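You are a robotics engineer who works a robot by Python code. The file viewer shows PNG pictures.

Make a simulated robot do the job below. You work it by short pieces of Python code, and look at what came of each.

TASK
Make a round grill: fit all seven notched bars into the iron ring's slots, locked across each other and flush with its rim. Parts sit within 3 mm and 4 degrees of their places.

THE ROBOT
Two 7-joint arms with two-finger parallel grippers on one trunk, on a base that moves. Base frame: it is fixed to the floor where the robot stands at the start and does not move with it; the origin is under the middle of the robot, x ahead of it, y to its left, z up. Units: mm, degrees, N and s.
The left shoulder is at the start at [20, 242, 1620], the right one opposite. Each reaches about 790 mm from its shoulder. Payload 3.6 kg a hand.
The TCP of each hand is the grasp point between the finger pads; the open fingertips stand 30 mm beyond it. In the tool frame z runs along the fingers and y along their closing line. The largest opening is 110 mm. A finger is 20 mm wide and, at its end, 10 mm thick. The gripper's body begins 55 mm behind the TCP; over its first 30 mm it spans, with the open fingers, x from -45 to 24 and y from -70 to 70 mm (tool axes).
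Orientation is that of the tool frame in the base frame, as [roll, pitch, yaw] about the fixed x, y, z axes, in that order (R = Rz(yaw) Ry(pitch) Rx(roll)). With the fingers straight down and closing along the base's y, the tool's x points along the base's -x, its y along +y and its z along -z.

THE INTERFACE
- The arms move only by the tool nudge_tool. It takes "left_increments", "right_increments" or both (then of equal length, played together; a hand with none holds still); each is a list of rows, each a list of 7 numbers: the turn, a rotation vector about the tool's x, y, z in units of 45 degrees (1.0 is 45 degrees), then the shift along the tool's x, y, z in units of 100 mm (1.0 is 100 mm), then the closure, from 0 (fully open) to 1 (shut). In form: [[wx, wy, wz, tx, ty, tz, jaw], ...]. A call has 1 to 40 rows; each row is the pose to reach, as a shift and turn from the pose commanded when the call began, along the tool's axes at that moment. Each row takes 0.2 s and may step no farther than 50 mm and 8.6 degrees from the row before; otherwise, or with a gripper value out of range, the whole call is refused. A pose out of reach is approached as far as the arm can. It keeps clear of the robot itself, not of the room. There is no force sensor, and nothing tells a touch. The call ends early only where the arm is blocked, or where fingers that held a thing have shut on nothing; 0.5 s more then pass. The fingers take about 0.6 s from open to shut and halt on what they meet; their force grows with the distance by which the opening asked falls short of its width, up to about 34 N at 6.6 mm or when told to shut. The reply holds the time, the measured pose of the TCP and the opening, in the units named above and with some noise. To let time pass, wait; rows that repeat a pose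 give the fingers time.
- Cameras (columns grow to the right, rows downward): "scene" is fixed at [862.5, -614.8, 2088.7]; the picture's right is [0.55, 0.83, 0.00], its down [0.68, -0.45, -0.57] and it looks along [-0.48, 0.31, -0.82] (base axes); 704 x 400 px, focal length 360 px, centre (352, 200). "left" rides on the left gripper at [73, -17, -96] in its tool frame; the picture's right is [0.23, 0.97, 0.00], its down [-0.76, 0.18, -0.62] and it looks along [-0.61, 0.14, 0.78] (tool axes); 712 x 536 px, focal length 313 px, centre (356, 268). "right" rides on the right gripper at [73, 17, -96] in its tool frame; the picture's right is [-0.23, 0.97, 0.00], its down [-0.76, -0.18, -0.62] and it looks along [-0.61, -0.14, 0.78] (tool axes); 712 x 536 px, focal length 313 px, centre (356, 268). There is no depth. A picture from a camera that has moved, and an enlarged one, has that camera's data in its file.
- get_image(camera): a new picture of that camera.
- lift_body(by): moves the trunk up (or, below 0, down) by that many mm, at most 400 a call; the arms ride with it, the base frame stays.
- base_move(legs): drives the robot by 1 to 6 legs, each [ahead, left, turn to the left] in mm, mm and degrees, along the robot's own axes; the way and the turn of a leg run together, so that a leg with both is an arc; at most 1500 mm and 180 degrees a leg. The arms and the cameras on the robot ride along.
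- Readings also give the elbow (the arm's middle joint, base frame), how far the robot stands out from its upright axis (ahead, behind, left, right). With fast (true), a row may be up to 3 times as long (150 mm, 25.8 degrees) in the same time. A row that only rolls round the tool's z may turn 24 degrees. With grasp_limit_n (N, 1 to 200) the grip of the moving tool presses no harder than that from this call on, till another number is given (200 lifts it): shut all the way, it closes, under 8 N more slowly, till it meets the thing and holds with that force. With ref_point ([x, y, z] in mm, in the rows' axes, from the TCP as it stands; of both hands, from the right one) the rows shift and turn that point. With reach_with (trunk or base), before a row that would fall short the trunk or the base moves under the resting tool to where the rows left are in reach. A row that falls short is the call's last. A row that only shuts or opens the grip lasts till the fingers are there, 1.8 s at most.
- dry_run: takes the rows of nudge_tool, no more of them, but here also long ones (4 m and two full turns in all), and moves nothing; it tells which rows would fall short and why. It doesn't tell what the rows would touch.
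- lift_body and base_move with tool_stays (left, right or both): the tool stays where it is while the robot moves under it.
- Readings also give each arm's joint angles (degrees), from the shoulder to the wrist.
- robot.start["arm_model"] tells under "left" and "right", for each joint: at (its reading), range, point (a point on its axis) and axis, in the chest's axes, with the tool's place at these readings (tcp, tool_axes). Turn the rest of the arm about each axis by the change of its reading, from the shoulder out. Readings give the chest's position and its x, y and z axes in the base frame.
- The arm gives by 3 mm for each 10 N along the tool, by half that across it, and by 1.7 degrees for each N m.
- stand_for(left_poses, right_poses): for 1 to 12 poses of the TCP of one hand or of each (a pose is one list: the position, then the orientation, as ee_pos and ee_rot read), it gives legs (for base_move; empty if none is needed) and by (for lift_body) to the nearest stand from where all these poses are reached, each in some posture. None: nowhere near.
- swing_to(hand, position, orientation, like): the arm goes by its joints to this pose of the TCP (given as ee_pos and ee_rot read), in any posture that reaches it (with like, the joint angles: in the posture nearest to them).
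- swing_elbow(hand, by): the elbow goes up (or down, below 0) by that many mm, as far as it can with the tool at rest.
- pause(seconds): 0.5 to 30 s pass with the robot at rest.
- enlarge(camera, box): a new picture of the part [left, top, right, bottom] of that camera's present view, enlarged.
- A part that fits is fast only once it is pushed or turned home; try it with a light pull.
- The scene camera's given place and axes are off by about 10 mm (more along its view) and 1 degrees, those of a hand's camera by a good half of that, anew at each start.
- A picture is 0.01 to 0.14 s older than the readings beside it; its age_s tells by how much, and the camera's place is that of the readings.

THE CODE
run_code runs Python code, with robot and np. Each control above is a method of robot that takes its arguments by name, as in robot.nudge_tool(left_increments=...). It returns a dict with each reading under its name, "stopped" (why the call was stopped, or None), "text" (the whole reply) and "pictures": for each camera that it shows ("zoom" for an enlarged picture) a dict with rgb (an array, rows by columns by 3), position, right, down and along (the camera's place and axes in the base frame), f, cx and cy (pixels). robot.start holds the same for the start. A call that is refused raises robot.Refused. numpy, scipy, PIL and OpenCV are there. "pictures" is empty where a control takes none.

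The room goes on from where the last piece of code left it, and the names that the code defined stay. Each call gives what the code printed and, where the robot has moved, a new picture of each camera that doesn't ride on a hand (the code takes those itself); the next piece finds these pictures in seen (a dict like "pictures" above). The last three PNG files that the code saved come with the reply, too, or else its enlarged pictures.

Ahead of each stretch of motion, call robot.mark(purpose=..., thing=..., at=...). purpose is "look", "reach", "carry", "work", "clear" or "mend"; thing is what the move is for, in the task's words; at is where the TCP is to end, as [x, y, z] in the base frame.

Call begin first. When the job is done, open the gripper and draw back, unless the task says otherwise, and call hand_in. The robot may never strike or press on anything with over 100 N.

Request:
begin()

```text
The code runs in /workdir/runs/start0.
clock: 0.0
left_ee_pos: [367.1, 186.7, 1102.1]
left_ee_rot: [180.0, 0.0, 180.0]
left_opening: 109.9
left_joint angles: [6.6, 2.0, -12.5, 85.6, 39.8, -111.8, 48.8]
left_elbow: [81.2, 248.3, 1315.9]
right_ee_pos: [365.4, -188.8, 1116.8]
right_ee_rot: [180.0, 0.0, 179.9]
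right_opening: 109.8
right_joint angles: [5.2, -4.8, -4.4, 89.0, 34.4, -116.2, 43.3]
right_elbow: [77.1, -214.7, 1314.4]
trunk travel left (down, up): [-733.0, 30.0]
robot x, y, heading: [-1.1, 2.3, 0.2]
stands out: [426.0, 270.0, 301.0, 299.0]
chest position: [0.7, -0.1, 1620.0]
chest axes: [[1.0, 0.0, -0.0005], [0.0, 1.0, 0.0], [0.0005, 0.0, 1.0]]
at 0 s; pictures: scene
```

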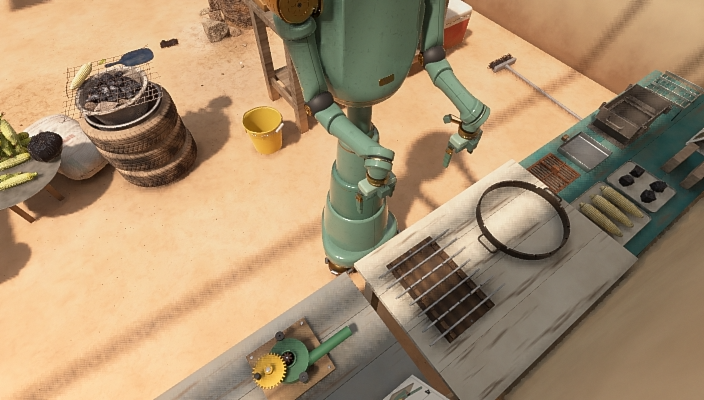

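```python
from PIL import Image
import json
def save(p,name):
    Image.fromarray(np.asarray(p['rgb']).astype('uint8')).save(name)
print(robot.start.keys())
print({k:v for k,v in robot.start.items() if k not in('pictures','text')})
r=robot.enlarge(camera='scene',box=[370,220,510,360]); zb=r['pictures']['zoom']; save(zb,'a.png'); print({k:v for k,v in zb.items() if k!='rgb'}, zb['rgb'].shape)
r=robot.enlarge(camera='scene',box=[460,160,590,280]); zr=r['pictures']['zoom']; save(zr,'b.png'); print(r['text'])
```

```text
dict_keys(['stopped', 'text', 'clock', 'left_ee_pos', 'left_ee_rot', 'left_opening', 'left_joint angles', 'left_elbow', 'right_ee_pos', 'right_ee_rot', 'right_opening', 'right_joint angles', 'right_elbow', 'trunk travel left (down, up)', 'robot x, y, heading', 'stands out', 'chest position', 'chest axes', 'pictures', 'arm_model'])
{'stopped': None, 'clock': 0.0, 'left_ee_pos': [367.1, 186.7, 1102.1], 'left_ee_rot': [180.0, 0.0, 180.0], 'left_opening': 109.9, 'left_joint angles': [6.6, 2.0, -12.5, 85.6, 39.8, -111.8, 48.8], 'left_elbow': [81.2, 248.3, 1315.9], 'right_ee_pos': [365.4, -188.8, 1116.8], 'right_ee_rot': [180.0, 0.0, 179.9], 'right_opening': 109.8, 'right_joint angles': [5.2, -4.8, -4.4, 89.0, 34.4, -116.2, 43.3], 'right_elbow': [77.1, -214.7, 1314.4], 'trunk travel left (down, up)': [-733.0, 30.0], 'robot x, y, heading': [-1.1, 2.3, 0.2], 'stands out': [426.0, 270.0, 301.0, 299.0], 'chest position': [0.7, -0.1, 1620.0], 'chest axes': [[1.0, 0.0, -0.0005], [0.0, 1.0, 0.0], [0.0005, 0.0, 1.0]], 'arm_model': {'left': {'at': [6.62, 1.96, -12.49, 85.61, 39.8, -111.84, 48.77], 'range': [[-66.0, 170.0], [-23.0, 147.0], [-147.0, 147.0], [2.0, 144.0], [-164.0, 164.0], [-164.0, 164.0], [-172.0, 172.0]], 'point': [[19.6, 173.7, 0.3], [19.6, 241.7, 0.3], [30.4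, 244.9, -92.7], [83.9, 246.1, -306.4], [175.1, 227.9, -332.8], [366.4, 186.2, -327.1], [366.4, 186.2, -382.1]], 'axis': [[0.0, -1.0, 0.0], [0.9933, 0.0, 0.1156], [-0.1155, -0.0342, 0.9927], [-0.211, -0.9758, -0.0582], [-0.9766, 0.2129, -0.0291], [-0.6515, -0.5708, 0.4998], [-0.0003, -0.0002, 1.0]], 'slides': [False, False, False, False, False, False, False], 'tcp': [366.4, 186.3, -517.1], 'tool_axes': [[-1.0, 0.0, -0.0003], [0.0, 1.0, 0.0002], [0.0003, 0.0002, -1.0]]}, 'right': {'at': [5.25, -4.82, -4.44, 89.05, 34.39, -116.2, 43.31], 'range': [[-66.0, 170.0], [-23.0, 147.0], [-147.0, 147.0], [2.0, 144.0], [-164.0, 164.0], [-164.0, 164.0], [-172.0, 172.0]], 'point': [[19.6, -173.7, 0.3], [19.6, -241.7, 0.3], [28.1, -233.9, -92.6], [77.0, -213.3, -306.5], [170.8, -203.6, -327.9], [365.4, -188.2, -312.0], [365.4, -188.2, -367.0]], 'axis': [[0.0, -1.0, 0.0], [-0.9958, 0.0, -0.0918], [0.0914, 0.0841, -0.9923], [0.0848, -0.9935, -0.0764], [0.9936, 0.0786, 0.0814], [0.5942, -0.6301, -0.4999], [0.0005, 0.0001, -1.0]], 'slides': [False, False, False, False, False, False, False], 'tcp': [365.5, -188.2, -502.0], 'tool_axes': [[-1.0, 0.0, -0.0005], [0.0, 1.0, 0.0001], [0.0005, 0.0001, -1.0]]}}}
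{'position': array([ 862.5, -614.8, 2088.7]), 'right': array([0.5516, 0.8341, 0.    ]), 'down': array([ 0.6849, -0.4529, -0.5708]), 'along': array([-0.4761,  0.3149, -0.8211]), 'f': 1027.9, 'cx': 100.6, 'cy': -57.1, 'age_s': 0.108} (400, 704, 3)
3.33 times; it has an f, cx and cy of its own
at 0 s; pictures: a.png, b.png
```

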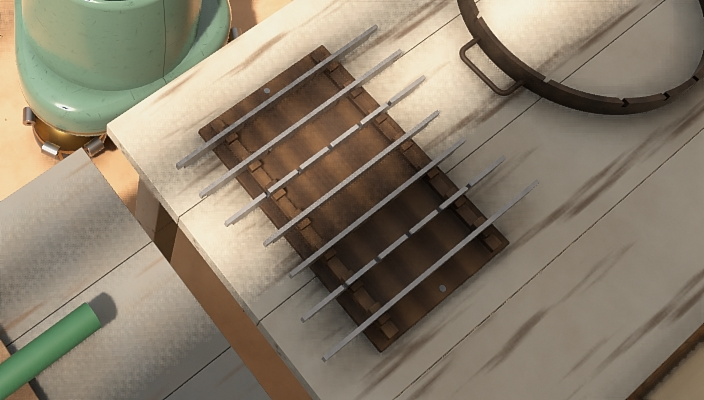

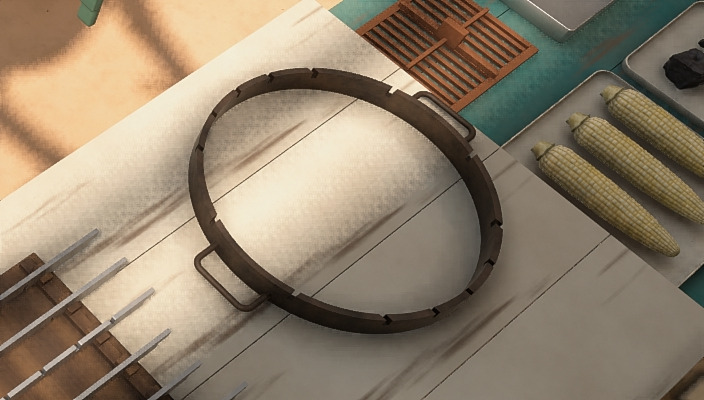

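```python
pl0=robot.get_image(camera='left')['pictures']['left']; save(pl0,'l.png')
pr0=robot.get_image(camera='right')['pictures']['right']; save(pr0,'r.png')
for p in (pl0,pr0): print({k:v for k,v in p.items() if k!='rgb'})
```

```text
{'position': array([ 294.3,  168.2, 1197.4]), 'right': array([-0.2261,  0.9741,  0.    ]), 'down': array([0.7622, 0.177 , 0.6227]), 'along': array([ 0.6065,  0.1407, -0.7826]), 'f': 313.1, 'cx': 356.0, 'cy': 268.0, 'age_s': 0.047}
{'position': array([ 293.2, -170.4, 1212.9]), 'right': array([ 2.277e-01,  9.737e-01, -2.000e-04]), 'down': array([ 0.761 , -0.1778,  0.6239]), 'along': array([ 0.6074, -0.1422, -0.7815]), 'f': 313.1, 'cx': 356.0, 'cy': 268.0, 'age_s': 0.031}
at 0 s; pictures: l.png, r.png
```

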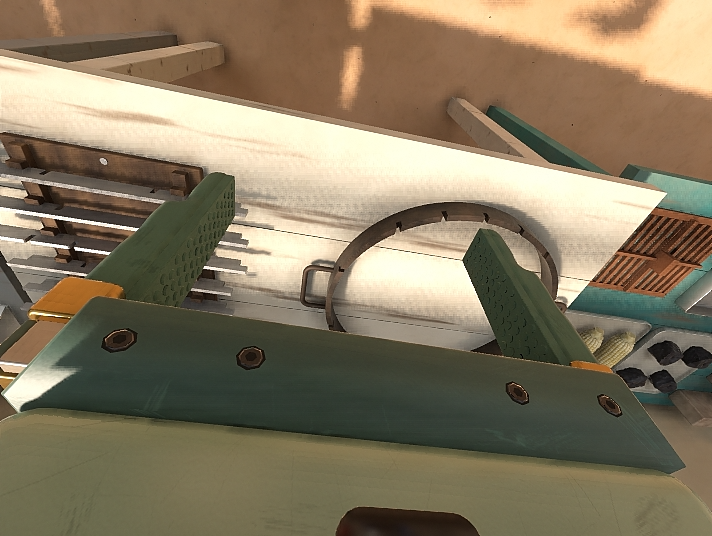

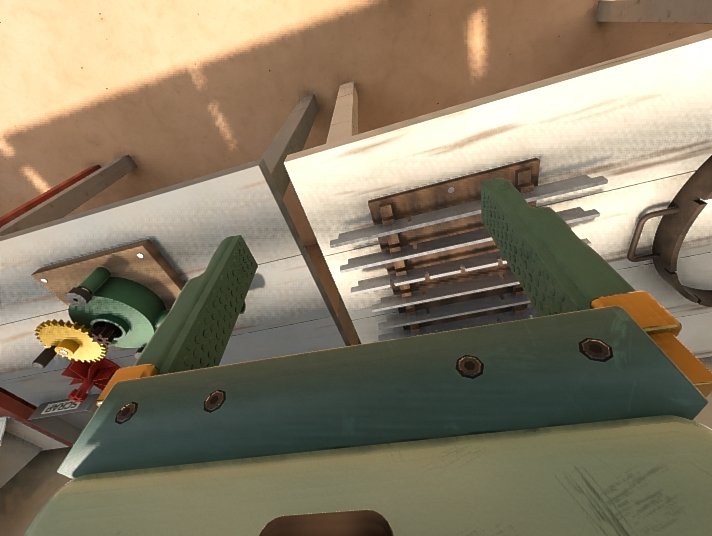

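```python
def zoom(cam,box,name=None):
    r=robot.enlarge(camera=cam,box=box); p=r['pictures']['zoom']
    if name: save(p,name)
    print(name,r['text'],p['f'],p['cx'],p['cy'],p['rgb'].shape)
    return p
zb1=zoom('scene',[378,222,495,288],'a.png')
zb2=zoom('scene',[378,258,495,324],'b.png')
zb3=zoom('scene',[395,285,512,351],'c.png')
```

```text
a.png 6.02 times; it has an f, cx and cy of its own 2164.8 -156.4 -130.9 (400, 704, 3)
b.png 6.02 times; it has an f, cx and cy of its own 2164.8 -156.4 -347.6 (400, 704, 3)
c.png 6.02 times; it has an f, cx and cy of its own 2164.8 -258.7 -510.0 (400, 704, 3)
at 0 s; pictures: a.png, b.png, c.png
```

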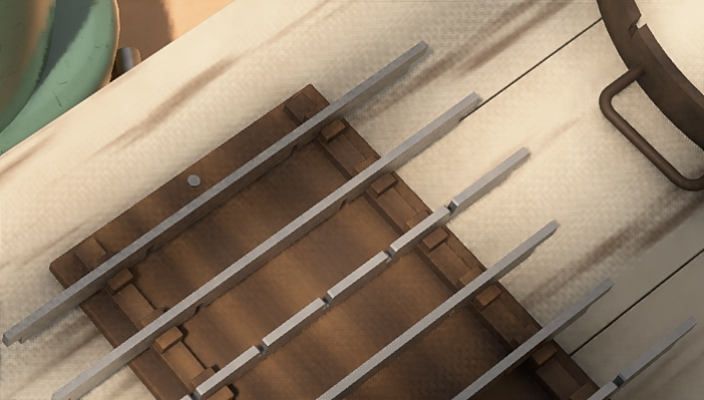

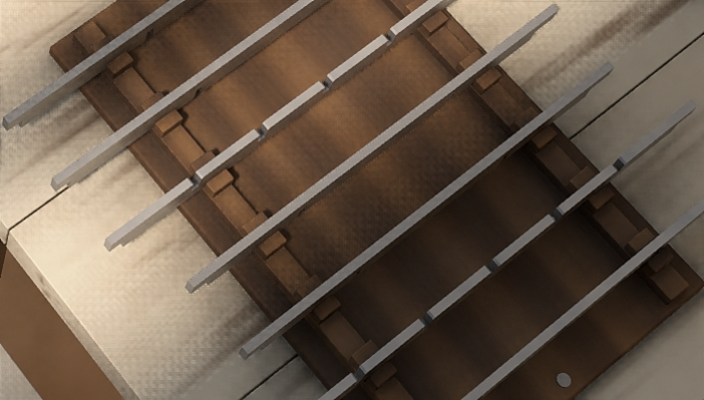

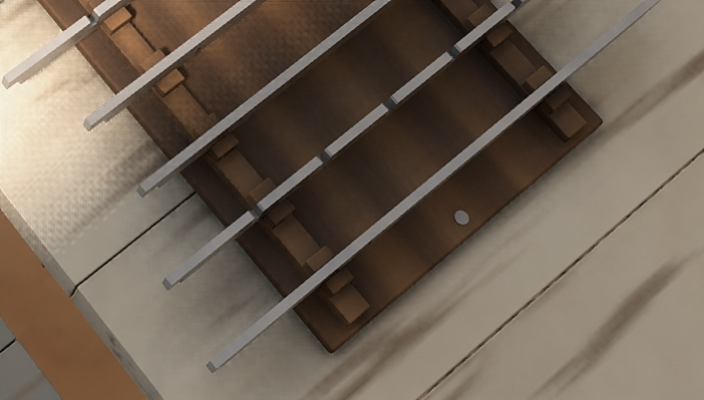

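```python
zr1=zoom('scene',[465,170,582,236],'a.png')
zr2=zoom('scene',[465,203,582,269],'b.png')
zh=zoom('right',[320,150,630,350],'c.png')
```

```text
a.png 6.02 times; it has an f, cx and cy of its own 2164.8 -679.9 181.9 (400, 704, 3)
b.png 6.02 times; it has an f, cx and cy of its own 2164.8 -679.9 -16.6 (400, 704, 3)
c.png 2.30 times; it has an f, cx and cy of its own 719.1 82.7 309.3 (536, 712, 3)
at 0 s; pictures: a.png, b.png, c.png
```

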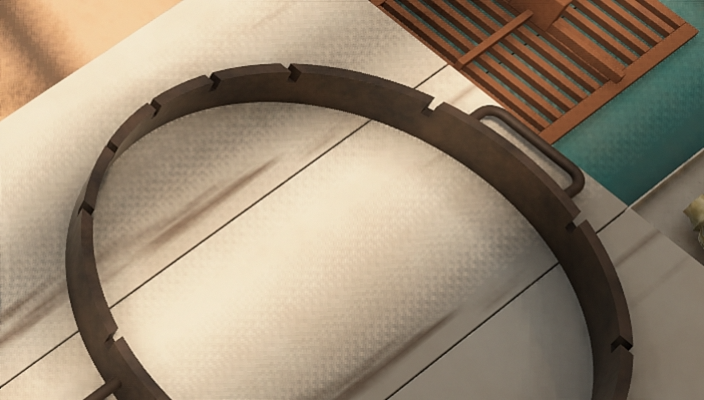

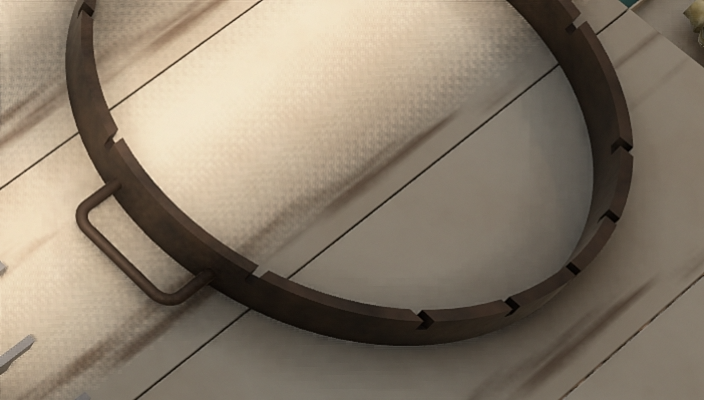

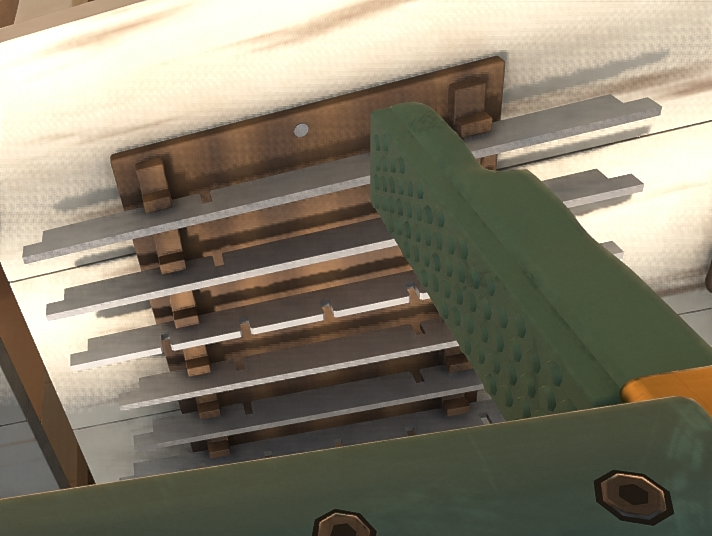

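```python
zl1=zoom('left',[290,170,580,360],'a.png')
zl2=zoom('left',[0,120,260,315],'b.png')
zh2=zoom('right',[320,190,440,280],'c.png')
```

```text
a.png 2.46 times; it has an f, cx and cy of its own 768.7 162.0 275.4 (536, 712, 3)
b.png 2.74 times; it has an f, cx and cy of its own 857.4 974.9 406.3 (536, 712, 3)
c.png 5.93 times; it has an f, cx and cy of its own 1857.6 213.6 463.8 (536, 712, 3)
at 0 s; pictures: a.png, b.png, c.png
```

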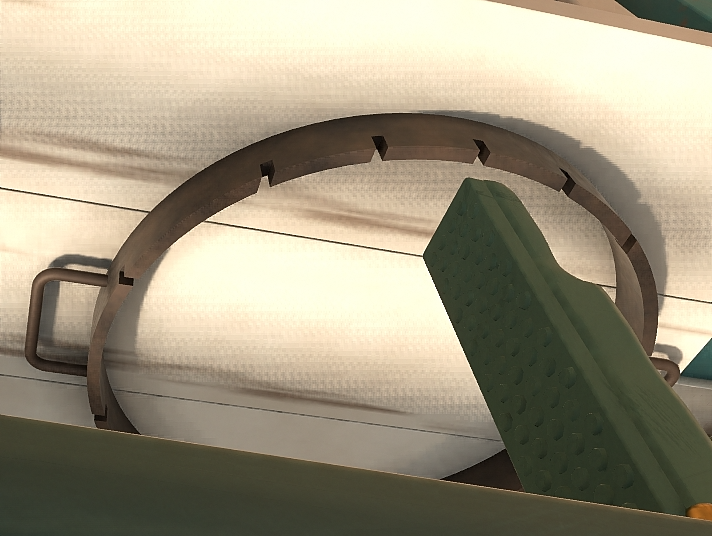

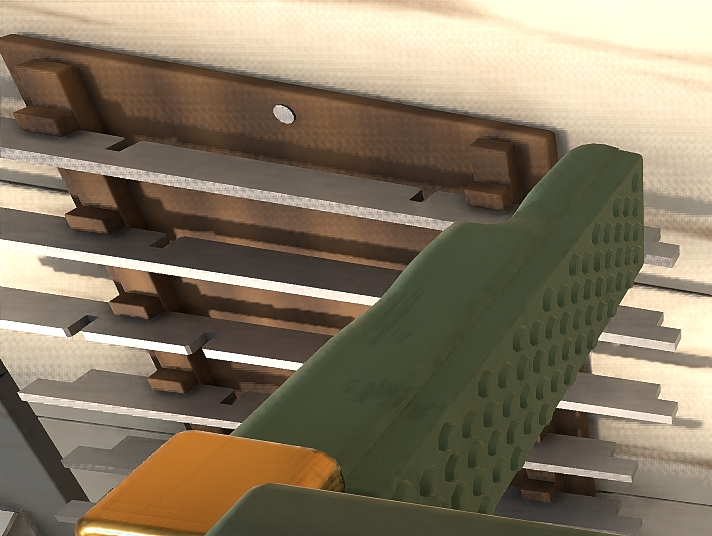

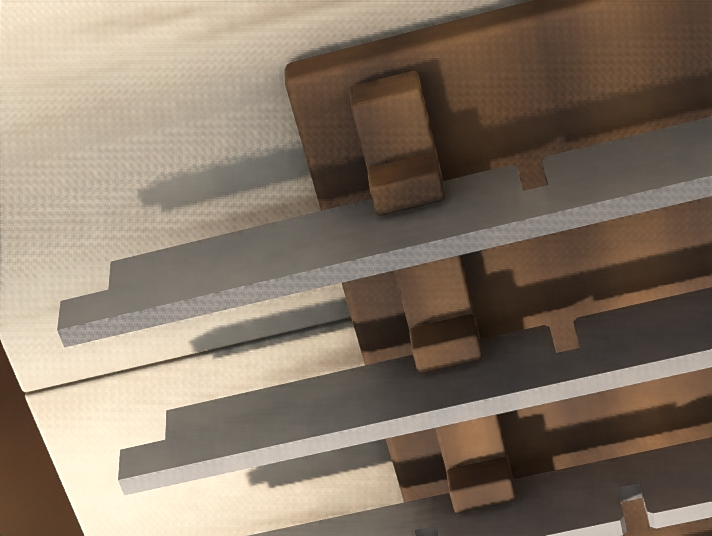

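```python
from scipy.spatial.transform import Rotation as Rot
def ray(p,u,v):
    d=np.array(p['along'])+np.array(p['right'])*(u-p['cx'])/p['f']+np.array(p['down'])*(v-p['cy'])/p['f']
    return np.array(p['position'],float), d/np.linalg.norm(d)
def onz(p,u,v,z):
    o,d=ray(p,u,v); return o+d*(z-o[2])/d[2]
def proj(p,X):
    X=np.asarray(X,float)-p['position']
    z=X@p['along']
    return np.stack([p['cx']+p['f']*(X@p['right'])/z,p['cy']+p['f']*(X@p['down'])/z],-1)
def tri(obs):
    A=np.zeros((3,3));b=np.zeros(3)
    for p,u,v in obs:
        o,d=ray(p,u,v);M=np.eye(3)-np.outer(d,d);A+=M;b+=M@o
    X=np.linalg.solve(A,b)
    res=[np.linalg.norm(np.cross(X-ray(p,u,v)[0],ray(p,u,v)[1])) for p,u,v in obs]
    return X.round(1),np.round(res,1)
np.set_printoptions(suppress=True,precision=2,linewidth=150)
print('dot',tri([(zb1,194,180),(zh,301,130),(zl2,284,114)]), tri([(zh,301,130),(zl2,284,114)]))
print('bar1 -y end',tri([(zb1,5,338),(zh,24,260)]))
print('bar1 +y end',tri([(zb1,425,44),(zh,661,109),(zl2,679,263)]))
print('bar2 +y end',tri([(zb1,478,95),(zh,643,187),(zl2,680,347)]))
print('ring slot near -y',tri([(zr1,86,209),(zl1,266,186)]))
print('ring slot near mid',tri([(zr1,151,104),(zl1,483,158)]))
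print('table corner',tri([(zb,107,125),(pr0,287,159)]))
```

```text
dot (array([476.4, -87.3, 850.7]), array([8.9, 8.2, 9.2])) (array([489.4, -90.3, 832.8]), array([1.1, 1.1]))
bar1 -y end (array([ 500.9, -256.5,  889.7]), array([4.7, 4.7]))
bar1 +y end (array([491.3,  80.9, 880.5]), array([ 8.5, 10.7,  7.2]))
bar2 +y end (array([536.1,  82.9, 880.3]), array([ 7.6, 10.5,  6. ]))
ring slot near -y (array([468.8, 258.5, 891.5]), array([0.2, 0.2]))
ring slot near mid (array([431.9, 351. , 896. ]), array([3.6, 3.6]))
table corner (array([ 395. , -285.2,  846.8]), array([8.6, 8.6]))
at 0 s; pictures: none, as the robot has not moved
```

```python
Z=880
ends={1:((zb1,5,336),(zb1,424,43)),2:((zb2,54,181),(zb1,477,95)),3:((zb2,107,243),(zb1,526,150)),4:((zb2,188,286),(zb1,556,223)),5:((zb2,241,351),(zb1,611,281)),6:((zb3,166,282),(zb1,693,320)),7:((zb3,209,365),(zb,537,183))}
for k,(a,b) in ends.items():
    A=onz(*a,Z);B=onz(*b,Z);d=B-A
    print(k,A,B,(A+B)/2,np.linalg.norm(d),np.degrees(np.arctan2(d[1],d[0])))
near=[(zr1,86,209),(zr1,111,148),(zr1,151,104),(zr1,213,77),(zr1,293,68)]
far=[(zr2,424,315),(zr2,512,303),(zr2,574,268),(zr2,612,215),(zr2,623,146)]
side=[((zr2,117,139),(zr1,437,101)),((zr2,261,270),(zr1,581,217))]
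for a,b in list(zip(near,far))+side:
    A=onz(*a,Z);B=onz(*b,Z);d=B-A
    print(A,B,(A+B)/2,np.linalg.norm(d),np.degrees(np.arctan2(d[1],d[0])))
zfR=zoom('scene',[320,150,437,216],'a.png')
zfL=zoom('scene',[405,108,522,174],'b.png')
```

```text
1 [ 494.78 -257.13  880.  ] [481.62  85.29 880.  ] [488.2  -85.92 880.  ] 342.6687763521617 92.20118859166966
2 [ 541.28 -255.67  880.  ] [528.66  87.49 880.  ] [534.97 -84.09 880.  ] 343.38823907418964 92.10663810459123
3 [ 587.64 -252.46  880.  ] [574.42  86.07 880.  ] [581.03 -83.2  880.  ] 338.78438359622686 92.23605852767868
4 [ 632.68 -229.45  880.  ] [621.12  66.4  880.  ] [626.9  -81.52 880.  ] 296.07730039163164 92.23780095896412
5 [ 677.56 -227.81  880.  ] [667.17  66.97 880.  ] [672.36 -80.42 880.  ] 294.97174648623053 92.01945979988899
6 [ 724.83 -247.66  880.  ] [712.04  89.65 880.  ] [718.43 -79.   880.  ] 337.5482075243335 92.17143041207427
7 [ 770.46 -256.21  880.  ] [758.74  98.48 880.  ] [764.6  -78.86 880.  ] 354.8867310706892 91.8926093778194
[465.01 267.13 880.  ] [742.89 277.7  880.  ] [603.95 272.42 880.  ] 278.07145258766644 2.178206700922159
[437.9  317.93 880.  ] [767.33 329.44 880.  ] [602.62 323.68 880.  ] 329.63373659407 2.001322082032829
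[426.12 368.61 880.  ] [772.73 381.26 880.  ] [599.42 374.94 880.  ] 346.83840437882054 2.0898073231603447
[433.26 422.43 880.  ] [761.6  432.29 880.  ] [597.43 427.36 880.  ] 328.48781792402866 1.7201028454636211
[458.76 475.52 880.  ] [732.85 480.47 880.  ] [595.81 477.99 880.  ] 274.13267973546687 1.0344039844313202
[548.71 211.53 880.  ] [534.39 537.07 880.  ] [541.55 374.3  880.  ] 325.86091921207935 92.5187909447461
[666.12 217.54 880.  ] [653.31 540.08 880.  ] [659.72 378.81 880.  ] 322.7936170106093 92.27591207070306
a.png 6.02 times; it has an f, cx and cy of its own 2164.8 192.5 302.3 (400, 704, 3)
b.png 6.02 times; it has an f, cx and cy of its own 2164.8 -318.9 555.0 (400, 704, 3)
at 0 s; pictures: a.png, b.png
```

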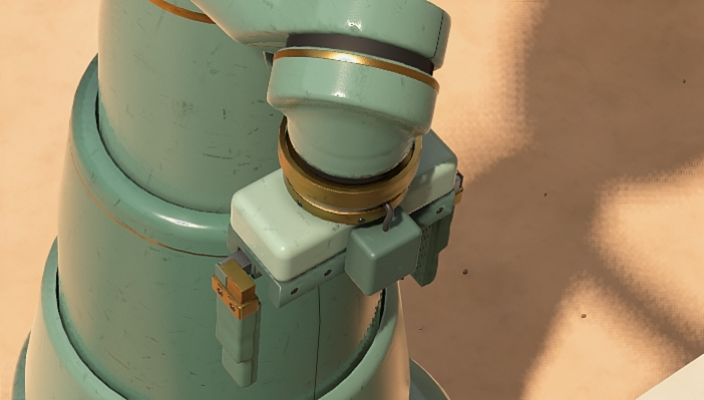

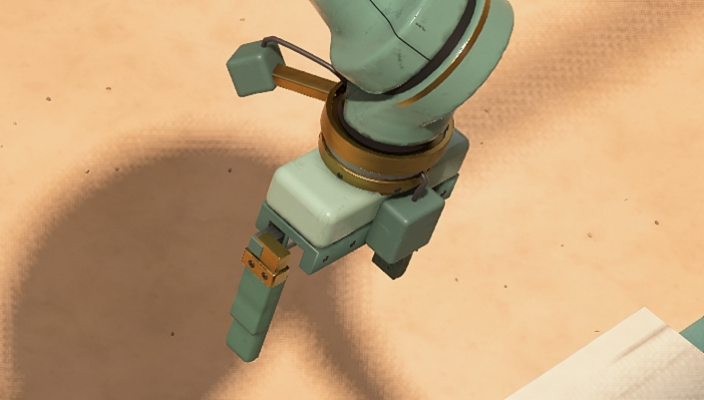

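```python
for yaw in (92,-88):
  for yp in (182,2):
    poses=[[488,-86,890,180,0,yaw],[765,-79,890,180,0,yaw],[765,-79,960,180,0,yaw],[541,374,890,180,0,yaw],[660,378,890,180,0,yaw],[604,272,890,180,0,yp],[596,478,890,180,0,yp],[596,478,960,180,0,yp]]
    for h in ('left','right'):
        try:
            r=robot.stand_for(**{h+'_poses':poses}); print(h,yaw,yp,r['text'])
        except Exception as e: print(h,yaw,e)
```

```text
left 92 182 legs: [[150.0, -75.0, 0.0], [0.0, 0.0, -15.0]]
by: -600.0
right 92 182 legs: [[225.0, 300.0, 0.0], [0.0, 0.0, 15.0]]
by: -400.0
left 92 2 legs: [[150.0, -75.0, 0.0], [0.0, 0.0, -15.0]]
by: -600.0
right 92 2 legs: [[225.0, 300.0, 0.0], [0.0, 0.0, 15.0]]
by: -400.0
left -88 182 legs: [[150.0, -75.0, 0.0], [0.0, 0.0, -15.0]]
by: -600.0
right -88 182 legs: [[225.0, 300.0, 0.0], [0.0, 0.0, 15.0]]
by: -400.0
left -88 2 legs: [[150.0, -75.0, 0.0], [0.0, 0.0, -15.0]]
by: -600.0
right -88 2 legs: [[225.0, 300.0, 0.0], [0.0, 0.0, 15.0]]
by: -400.0
at 0 s; pictures: scene
```

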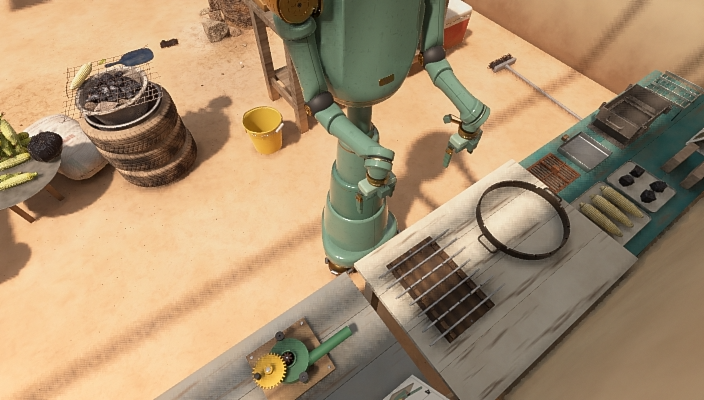

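```python
zl3=zoom('left',[380,175,498,264],'a.png')
zl4=zoom('left',[295,240,413,329],'b.png')
zh3=zoom('right',[385,235,503,324],'c.png')
```

```text
a.png 6.02 times; it has an f, cx and cy of its own 1885.5 -143.9 560.1 (536, 712, 3)
b.png 6.02 times; it has an f, cx and cy of its own 1885.5 368.0 168.6 (536, 712, 3)
c.png 6.02 times; it has an f, cx and cy of its own 1885.5 -174.0 198.7 (536, 712, 3)
at 0 s; pictures: a.png, b.png, c.png
```

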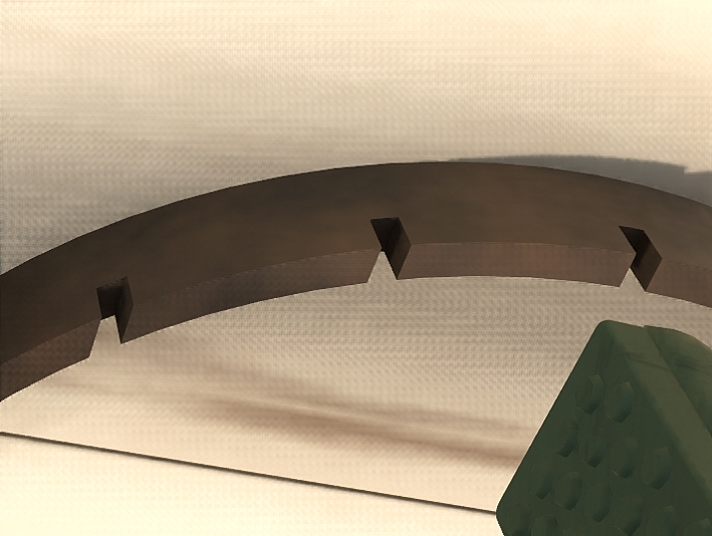

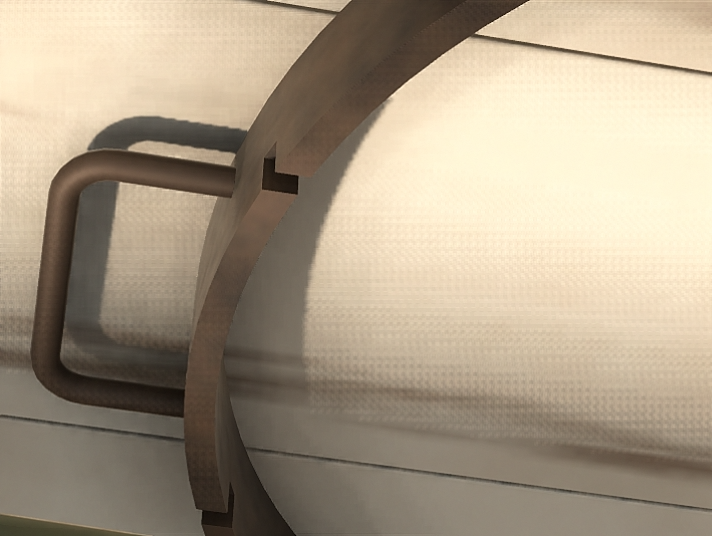

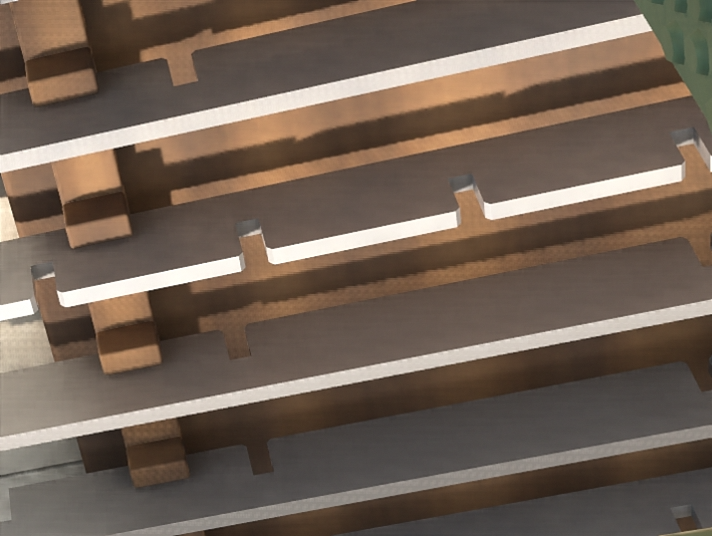

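```python
np.set_printoptions(suppress=True,precision=4,linewidth=150)
for p in (pl0,zl1,zl2,zl3,zl4): print(p['position'],p['right'],p['down'],p['along'],p['age_s'])
for p in (pr0,zh,zh2,zh3): print(p['position'],p['right'],p['down'],p['along'])
r=robot.get_image(camera='left'); print(r.keys()); print(r['text'])
import time
import os; print(os.listdir('.'))
print([m for m in dir(robot) if not m.startswith('_')])
r=robot.dry_run(left_increments=[[0,0,0,-2,0,1,0]]); print(r)
```

```text
[ 294.3  168.2 1197.4] [-0.2261  0.9741  0.    ] [0.7622 0.177  0.6227] [ 0.6065  0.1407 -0.7826] 0.047
[ 294.3  168.2 1197.4] [-0.2261  0.9741  0.    ] [0.7622 0.177  0.6227] [ 0.6065  0.1407 -0.7826] 0.047
[ 294.3  168.2 1197.4] [-0.2261  0.9741  0.    ] [0.7622 0.177  0.6227] [ 0.6065  0.1407 -0.7826] 0.047
[ 294.3  168.2 1197.4] [-0.2261  0.9741  0.    ] [0.7622 0.177  0.6227] [ 0.6065  0.1407 -0.7826] 0.047
[ 294.3  168.2 1197.4] [-0.2261  0.9741  0.    ] [0.7622 0.177  0.6227] [ 0.6065  0.1407 -0.7826] 0.047
[ 293.2 -170.4 1212.9] [ 0.2277  0.9737 -0.0002] [ 0.761  -0.1778  0.6239] [ 0.6074 -0.1422 -0.7815]
[ 293.2 -170.4 1212.9] [ 0.2277  0.9737 -0.0002] [ 0.761  -0.1778  0.6239] [ 0.6074 -0.1422 -0.7815]
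[ 293.2 -170.4 1212.9] [ 0.2277  0.9737 -0.0002] [ 0.761  -0.1778  0.6239] [ 0.6074 -0.1422 -0.7815]
[ 293.2 -170.4 1212.9] [ 0.2277  0.9737 -0.0002] [ 0.761  -0.1778  0.6239] [ 0.6074 -0.1422 -0.7815]
dict_keys(['stopped', 'text', 'taken', 'pictures'])
taken
['now.json', '.link', 'r.png', '.new', 'a.png', '.mark', 'c.png', '.shown', 'l.png', 'printed.txt', 'pics', 'b.png']
['Refused', 'start']
{'stopped': None, 'text': 'left hand would fall short: row 1 (row 1: the arm is stretched; short by 95.0 mm and 0.0 degrees; the last pose is in reach with the trunk moved by -300.0 mm; with reach_with the robot looks for a place from which the rows are in reach)', 'left hand would fall short': 'row 1 (row 1: the arm is stretched; short by 95.0 mm and 0.0 degrees; the last pose is in reach with the trunk moved by -300.0 mm; with reach_with the robot looks for a place from which the rows are in reach)', 'pictures': {}}
at 0 s; pictures: scene
```

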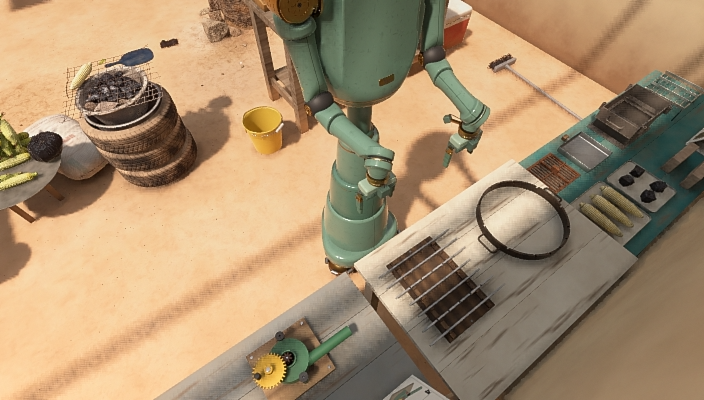

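```python
np.set_printoptions(suppress=True,precision=2,linewidth=150)
S0=robot.start['pictures']['scene']
def ony(p,u,v,y):
    o,d=ray(p,u,v); return o+d*(y-o[1])/d[1]
for uv in [(386,80),(378,101),(390,50),(392,20),(392,2)]: print(uv,ony(S0,*uv,0))
for nm,uv in dict(tc1=(354,264),tc2=(512,160),tc3=(638,259)).items(): print(nm,onz(S0,*uv,842))
print('grey corner',tri([(zb,83,150),(pr0,262,160)]))
print('grey edge',onz(S0,155,399,760))
print('leg R foot',onz(pr0,347,85,0),'grey leg foot',onz(pr0,310,97,0),'leg L foot',onz(pl0,455,100,0),'teal leg',onz(pl0,492,108,0))
print('bucket',onz(S0,267,145,0),'bench leg',onz(S0,304,130,0),onz(S0,275,97,0), 'broom',onz(S0,502,62,0),onz(S0,580,118,0))
zt=zoom('scene',[250,0,520,290],'a.png')
```

```text
(386, 80) [ 126.23    0.   1376.89]
(378, 101) [  94.06    0.   1271.85]
(390, 50) [ 131.79    0.   1482.91]
(392, 20) [ 128.26    0.   1569.54]
(392, 2) [ 121.51    0.   1614.18]
tc1 [ 387.94 -291.89  842.  ]
tc2 [357.41 596.56 842.  ]
tc3 [964.27 616.84 842.  ]
grey corner (array([ 397. , -324.6,  818.6]), array([8.6, 8.6]))
grey edge [  395.79 -1073.3    760.  ]
leg R foot [ 458.36 -240.53    0.  ] grey leg foot [ 464.32 -373.75    0.  ] leg L foot [429.44 547.49   0.  ] teal leg [423.51 683.1    0.  ]
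bucket [-1161.48   -82.32     0.  ] bench leg [-1146.44   243.38     0.  ] [-1647.04   230.11     0.  ] broom [-902.43 2286.15    0.  ] [   8.14 2246.68    0.  ]
a.png 1.38 times; it has an f, cx and cy of its own 496.2 306.5 275.9 (400, 704, 3)
at 0 s; pictures: a.png
```

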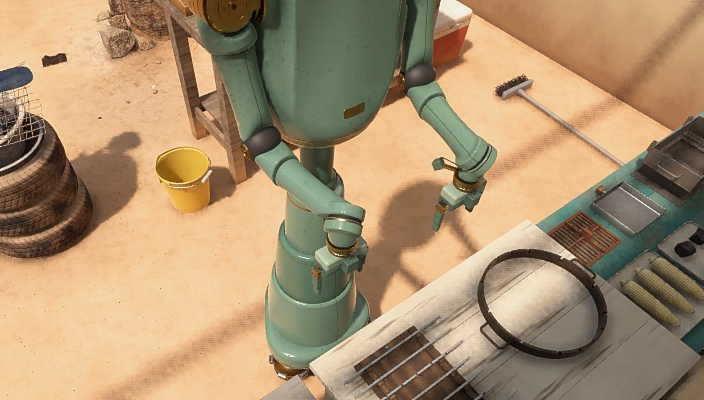

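```python
import cv2, pickle
from scipy import ndimage as ndi
from scipy.optimize import least_squares
VIEWS={}
def capture(cam,box,zoomf=6,name=None,ov=8):
    W,H=(704,400) if cam=='scene' else (712,536)
    tw=int(np.ceil(W/zoomf)); th=int(np.floor(tw*H/W))
    l,t,r_,b=box
    nx=max(1,int(np.ceil((r_-l-ov)/(tw-ov)))); ny=max(1,int(np.ceil((b-t-ov)/(th-ov))))
    xs=np.linspace(l,r_-tw,nx) if nx>1 else [(l+r_-tw)/2]; ys=np.linspace(t,b-th,ny) if ny>1 else [(t+b-th)/2]
    full=robot.get_image(camera=cam)['pictures'][cam]
    tiles=[]
    for y in ys:
        for x in xs:
            x0=int(np.clip(round(x),0,W-tw));y0=int(np.clip(round(y),0,H-th))
            tiles.append(robot.enlarge(camera=cam,box=[x0,y0,x0+tw,y0+th])['pictures']['zoom'])
    v=dict(cam=cam,full=full,tiles=tiles,name=name)
    if name: VIEWS[name]=v
    return v
def mosaic(v,box,s):
    # picture of box (full-picture px) at scale s, from the tiles
    f=v['full'];l,t,r_,b=box
    W=int(round((r_-l)*s));H=int(round((b-t)*s))
    uu,vv=np.meshgrid(l+(np.arange(W)+.5)/s,t+(np.arange(H)+.5)/s)
    xn=(uu-f['cx'])/f['f'];yn=(vv-f['cy'])/f['f']
    out=cv2.remap(np.asarray(f['rgb'],'uint8'),(uu-.5).astype('f4'),(vv-.5).astype('f4'),cv2.INTER_CUBIC)
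    best=np.zeros((H,W))
    for p in v['tiles']:
        a=xn*p['f']+p['cx'];c=yn*p['f']+p['cy'];h,w=p['rgb'].shape[:2]
        m=np.minimum(np.minimum(a,w-a),np.minimum(c,h-c))
        k=m>best
        if k.any():
            im=cv2.remap(np.asarray(p['rgb'],'uint8'),(a-.5).astype('f4'),(c-.5).astype('f4'),cv2.INTER_CUBIC,borderMode=cv2.BORDER_REPLICATE)
            out[k]=im[k];best[k]=m[k]
    q={k:f[k] for k in('position','right','down','along')}
    q.update(rgb=out,f=f['f']*s,cx=(f['cx']-l)*s,cy=(f['cy']-t)*s)
    return q
t0=time.time()
vS0=capture('scene',[345,155,645,355],6,'S0');print(len(vS0['tiles']),time.time()-t0)
vS0h=capture('scene',[350,105,500,222],6,'S0h');print(len(vS0h['tiles']),time.time()-t0)
save(mosaic(vS0,[375,170,580,350],6),'a.png'); print(vS0['full']['f'],[ (t['f'],t['cx'],t['cy']) for t in vS0['tiles'][:3]])
```

```text
12 9.249773263931274
4 13.342838525772095
359.8 [(2146.4, 41.8, 268.6), (2146.4, -501.2, 268.6), (2146.4, -1044.1, 268.6)]
at 0 s; pictures: a.png
```

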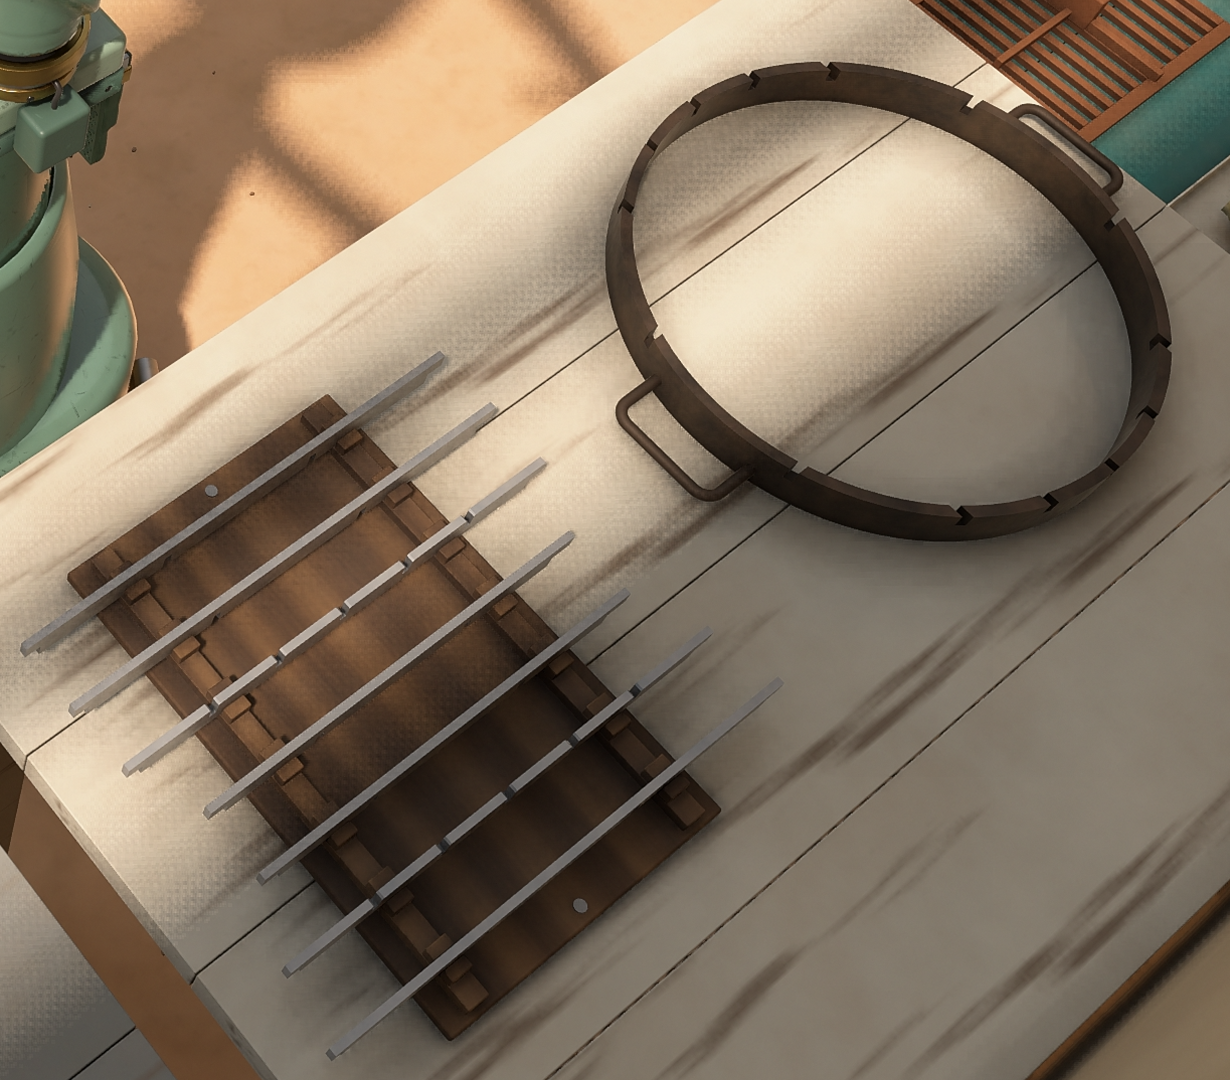

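```python
t0=time.time()
vL0=capture('left',[0,120,580,370],6,'L0');print(len(vL0['tiles']),time.time()-t0)
vR0=capture('right',[275,125,712,360],6,'R0');print(len(vR0['tiles']),time.time()-t0)
save(mosaic(vL0,[0,120,580,370],2.5),'a.png');save(mosaic(vR0,[275,125,712,360],3.3),'b.png')
print(vL0['full']['position'],vR0['full']['position'])
```

```text
18 16.3956356048584
12 26.336288452148438
[ 294.3  168.2 1197.4] [ 293.2 -170.4 1212.9]
at 0 s; pictures: a.png, b.png
```

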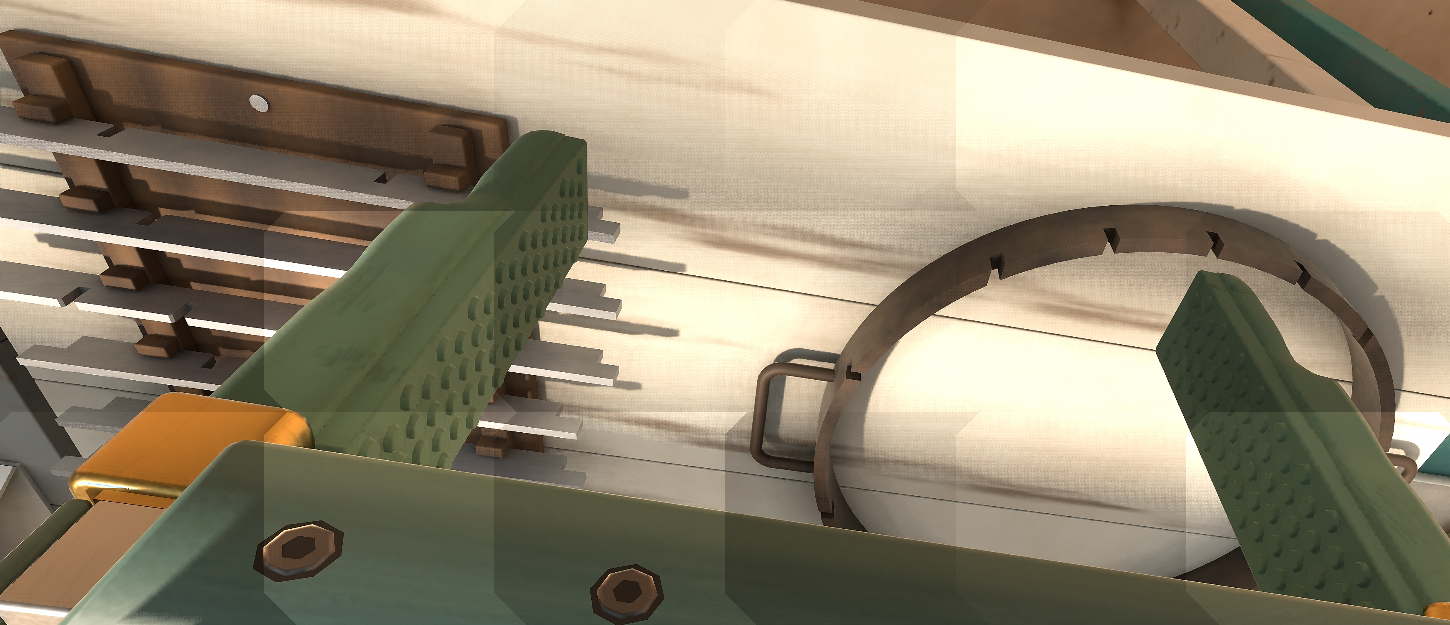

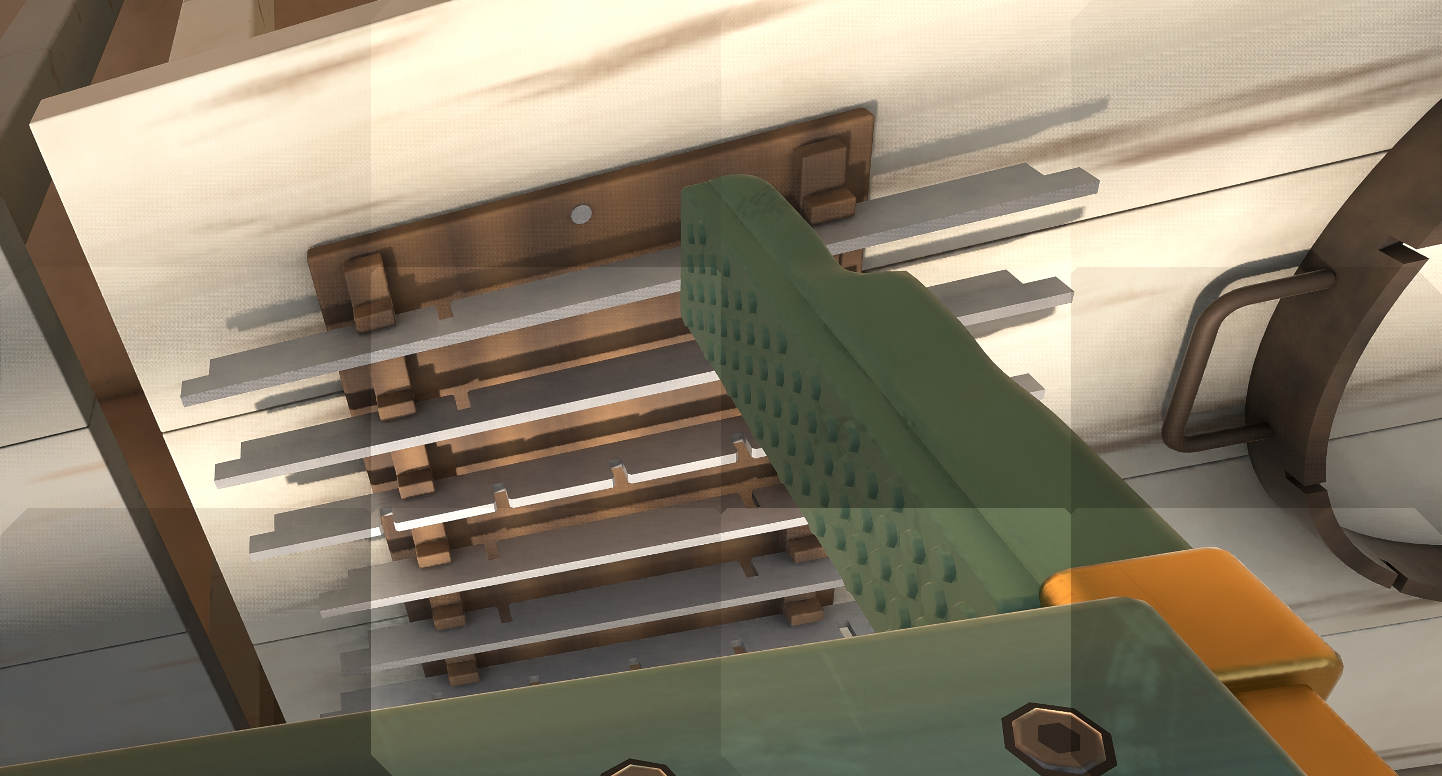

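```python
LOG=[]
def show(r):
    LOG.append(r); print(r['text'])
robot.mark(purpose='reach',thing='first notched carrier bar in the rack',at=[581,-83,900])
r=robot.base_move(legs=[[174,15,-30]]); show(r)
save(robot.get_image(camera='left')['pictures']['left'],'l.png')
save(robot.get_image(camera='right')['pictures']['right'],'r.png')
```

```text
clock: 3.1
left_ee_pos: [578.1, -51.8, 1102.9]
left_ee_rot: [180.0, 0.0, 150.3]
left_opening: 109.9
left_joint angles: [6.6, 1.9, -12.5, 85.7, 39.8, -112.0, 48.8]
left_elbow: [365.3, 141.6, 1312.7]
right_ee_pos: [390.5, -376.3, 1117.3]
right_ee_rot: [-179.9, 0.0, 150.3]
right_opening: 109.8
right_joint angles: [5.8, -0.5, -9.1, 89.0, 39.3, -116.5, 48.1]
right_elbow: [118.8, -271.5, 1317.6]
trunk travel left (down, up): [-733.0, 30.0]
robot x, y, heading: [168.4, -30.7, -29.9]
stands out: [426.0, 307.0, 300.0, 296.0]
chest position: [167.1, -30.0, 1620.4]
chest axes: [[0.8676, -0.4973, -0.0002], [0.4973, 0.8676, 0.0002], [0.0001, -0.0002, 1.0]]
at 3 s; pictures: scene, l.png, r.png
```

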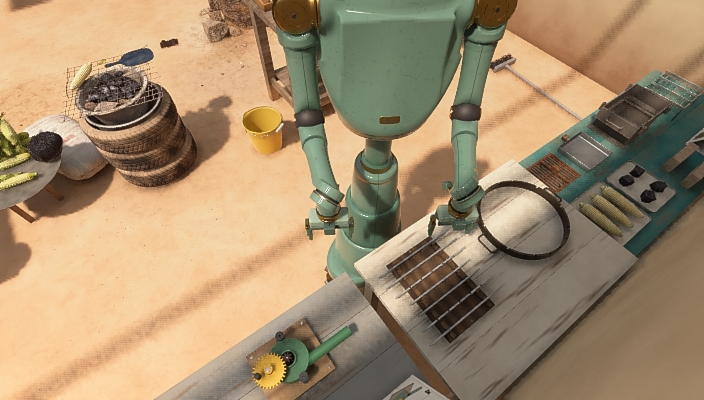

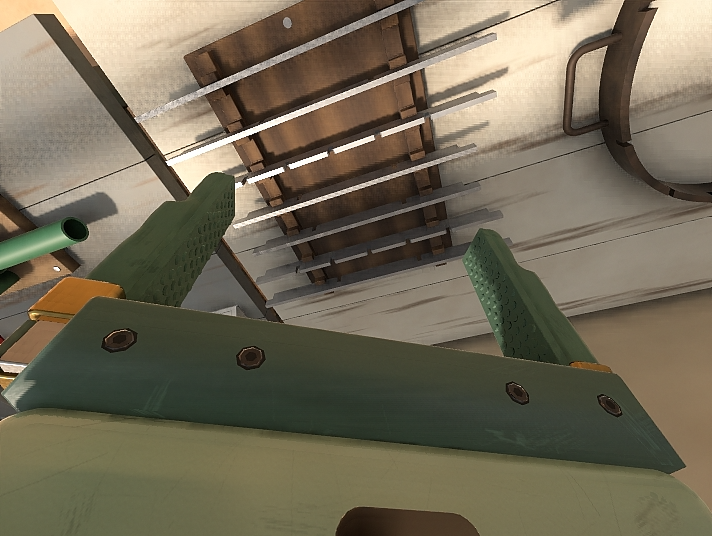

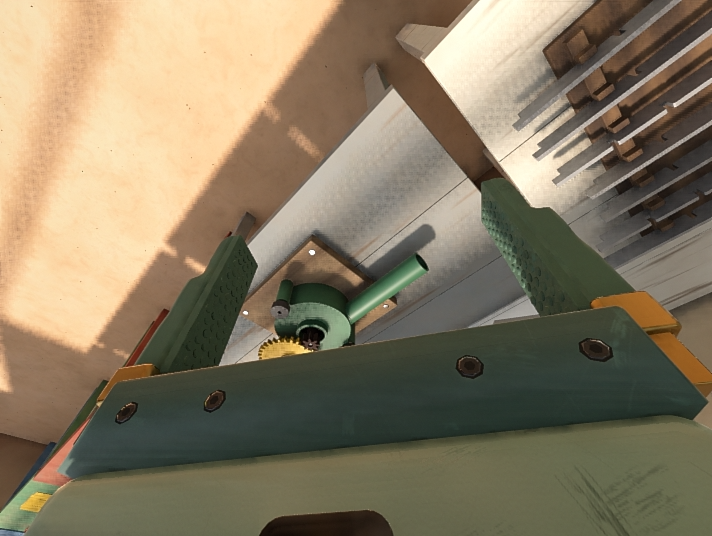

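```python
vL1=capture('left',[130,0,712,325],6,'L1');vL1['r']=r
vR1=capture('right',[490,0,712,260],6,'R1');vR1['r']=r
vL0['r']=robot.start;vR0['r']=robot.start
save(mosaic(vL1,[130,0,712,325],2.5),'a.png');save(mosaic(vR1,[490,0,712,260],4),'b.png')
print(vL1['full']['position'],vR1['full']['position'])
def Rrpy(e): return Rot.from_euler('xyz',e,degrees=True).as_matrix()
for v in (vL0,vL1,vR0,vR1):
    h=v['cam'];R=Rrpy(v['r'][h+'_ee_rot']);f=v['full']
    print(R.T@(f['position']-v['r'][h+'_ee_pos']),np.round(R.T@f['right'],4).tolist(),np.round(R.T@f['along'],4).tolist())
```

```text
[ 504.8  -31.8 1199. ] [ 334.8 -325.4 1213.5]
[ 72.8 -18.5 -95.3] [0.2261, 0.9741, 0.0] [-0.6065, 0.1407, 0.7826]
[ 73.58 -18.94 -96.1 ] [0.2262, 0.9741, -0.0002] [-0.6064, 0.141, 0.7825]
[ 72.23  18.27 -96.1 ] [-0.226, 0.9741, 0.0002] [-0.6076, -0.1411, 0.7815]
[ 73.6   16.45 -96.23] [-0.2278, 0.9737, -0.0021] [-0.6063, -0.1402, 0.7828]
at 3 s; pictures: a.png, b.png
```

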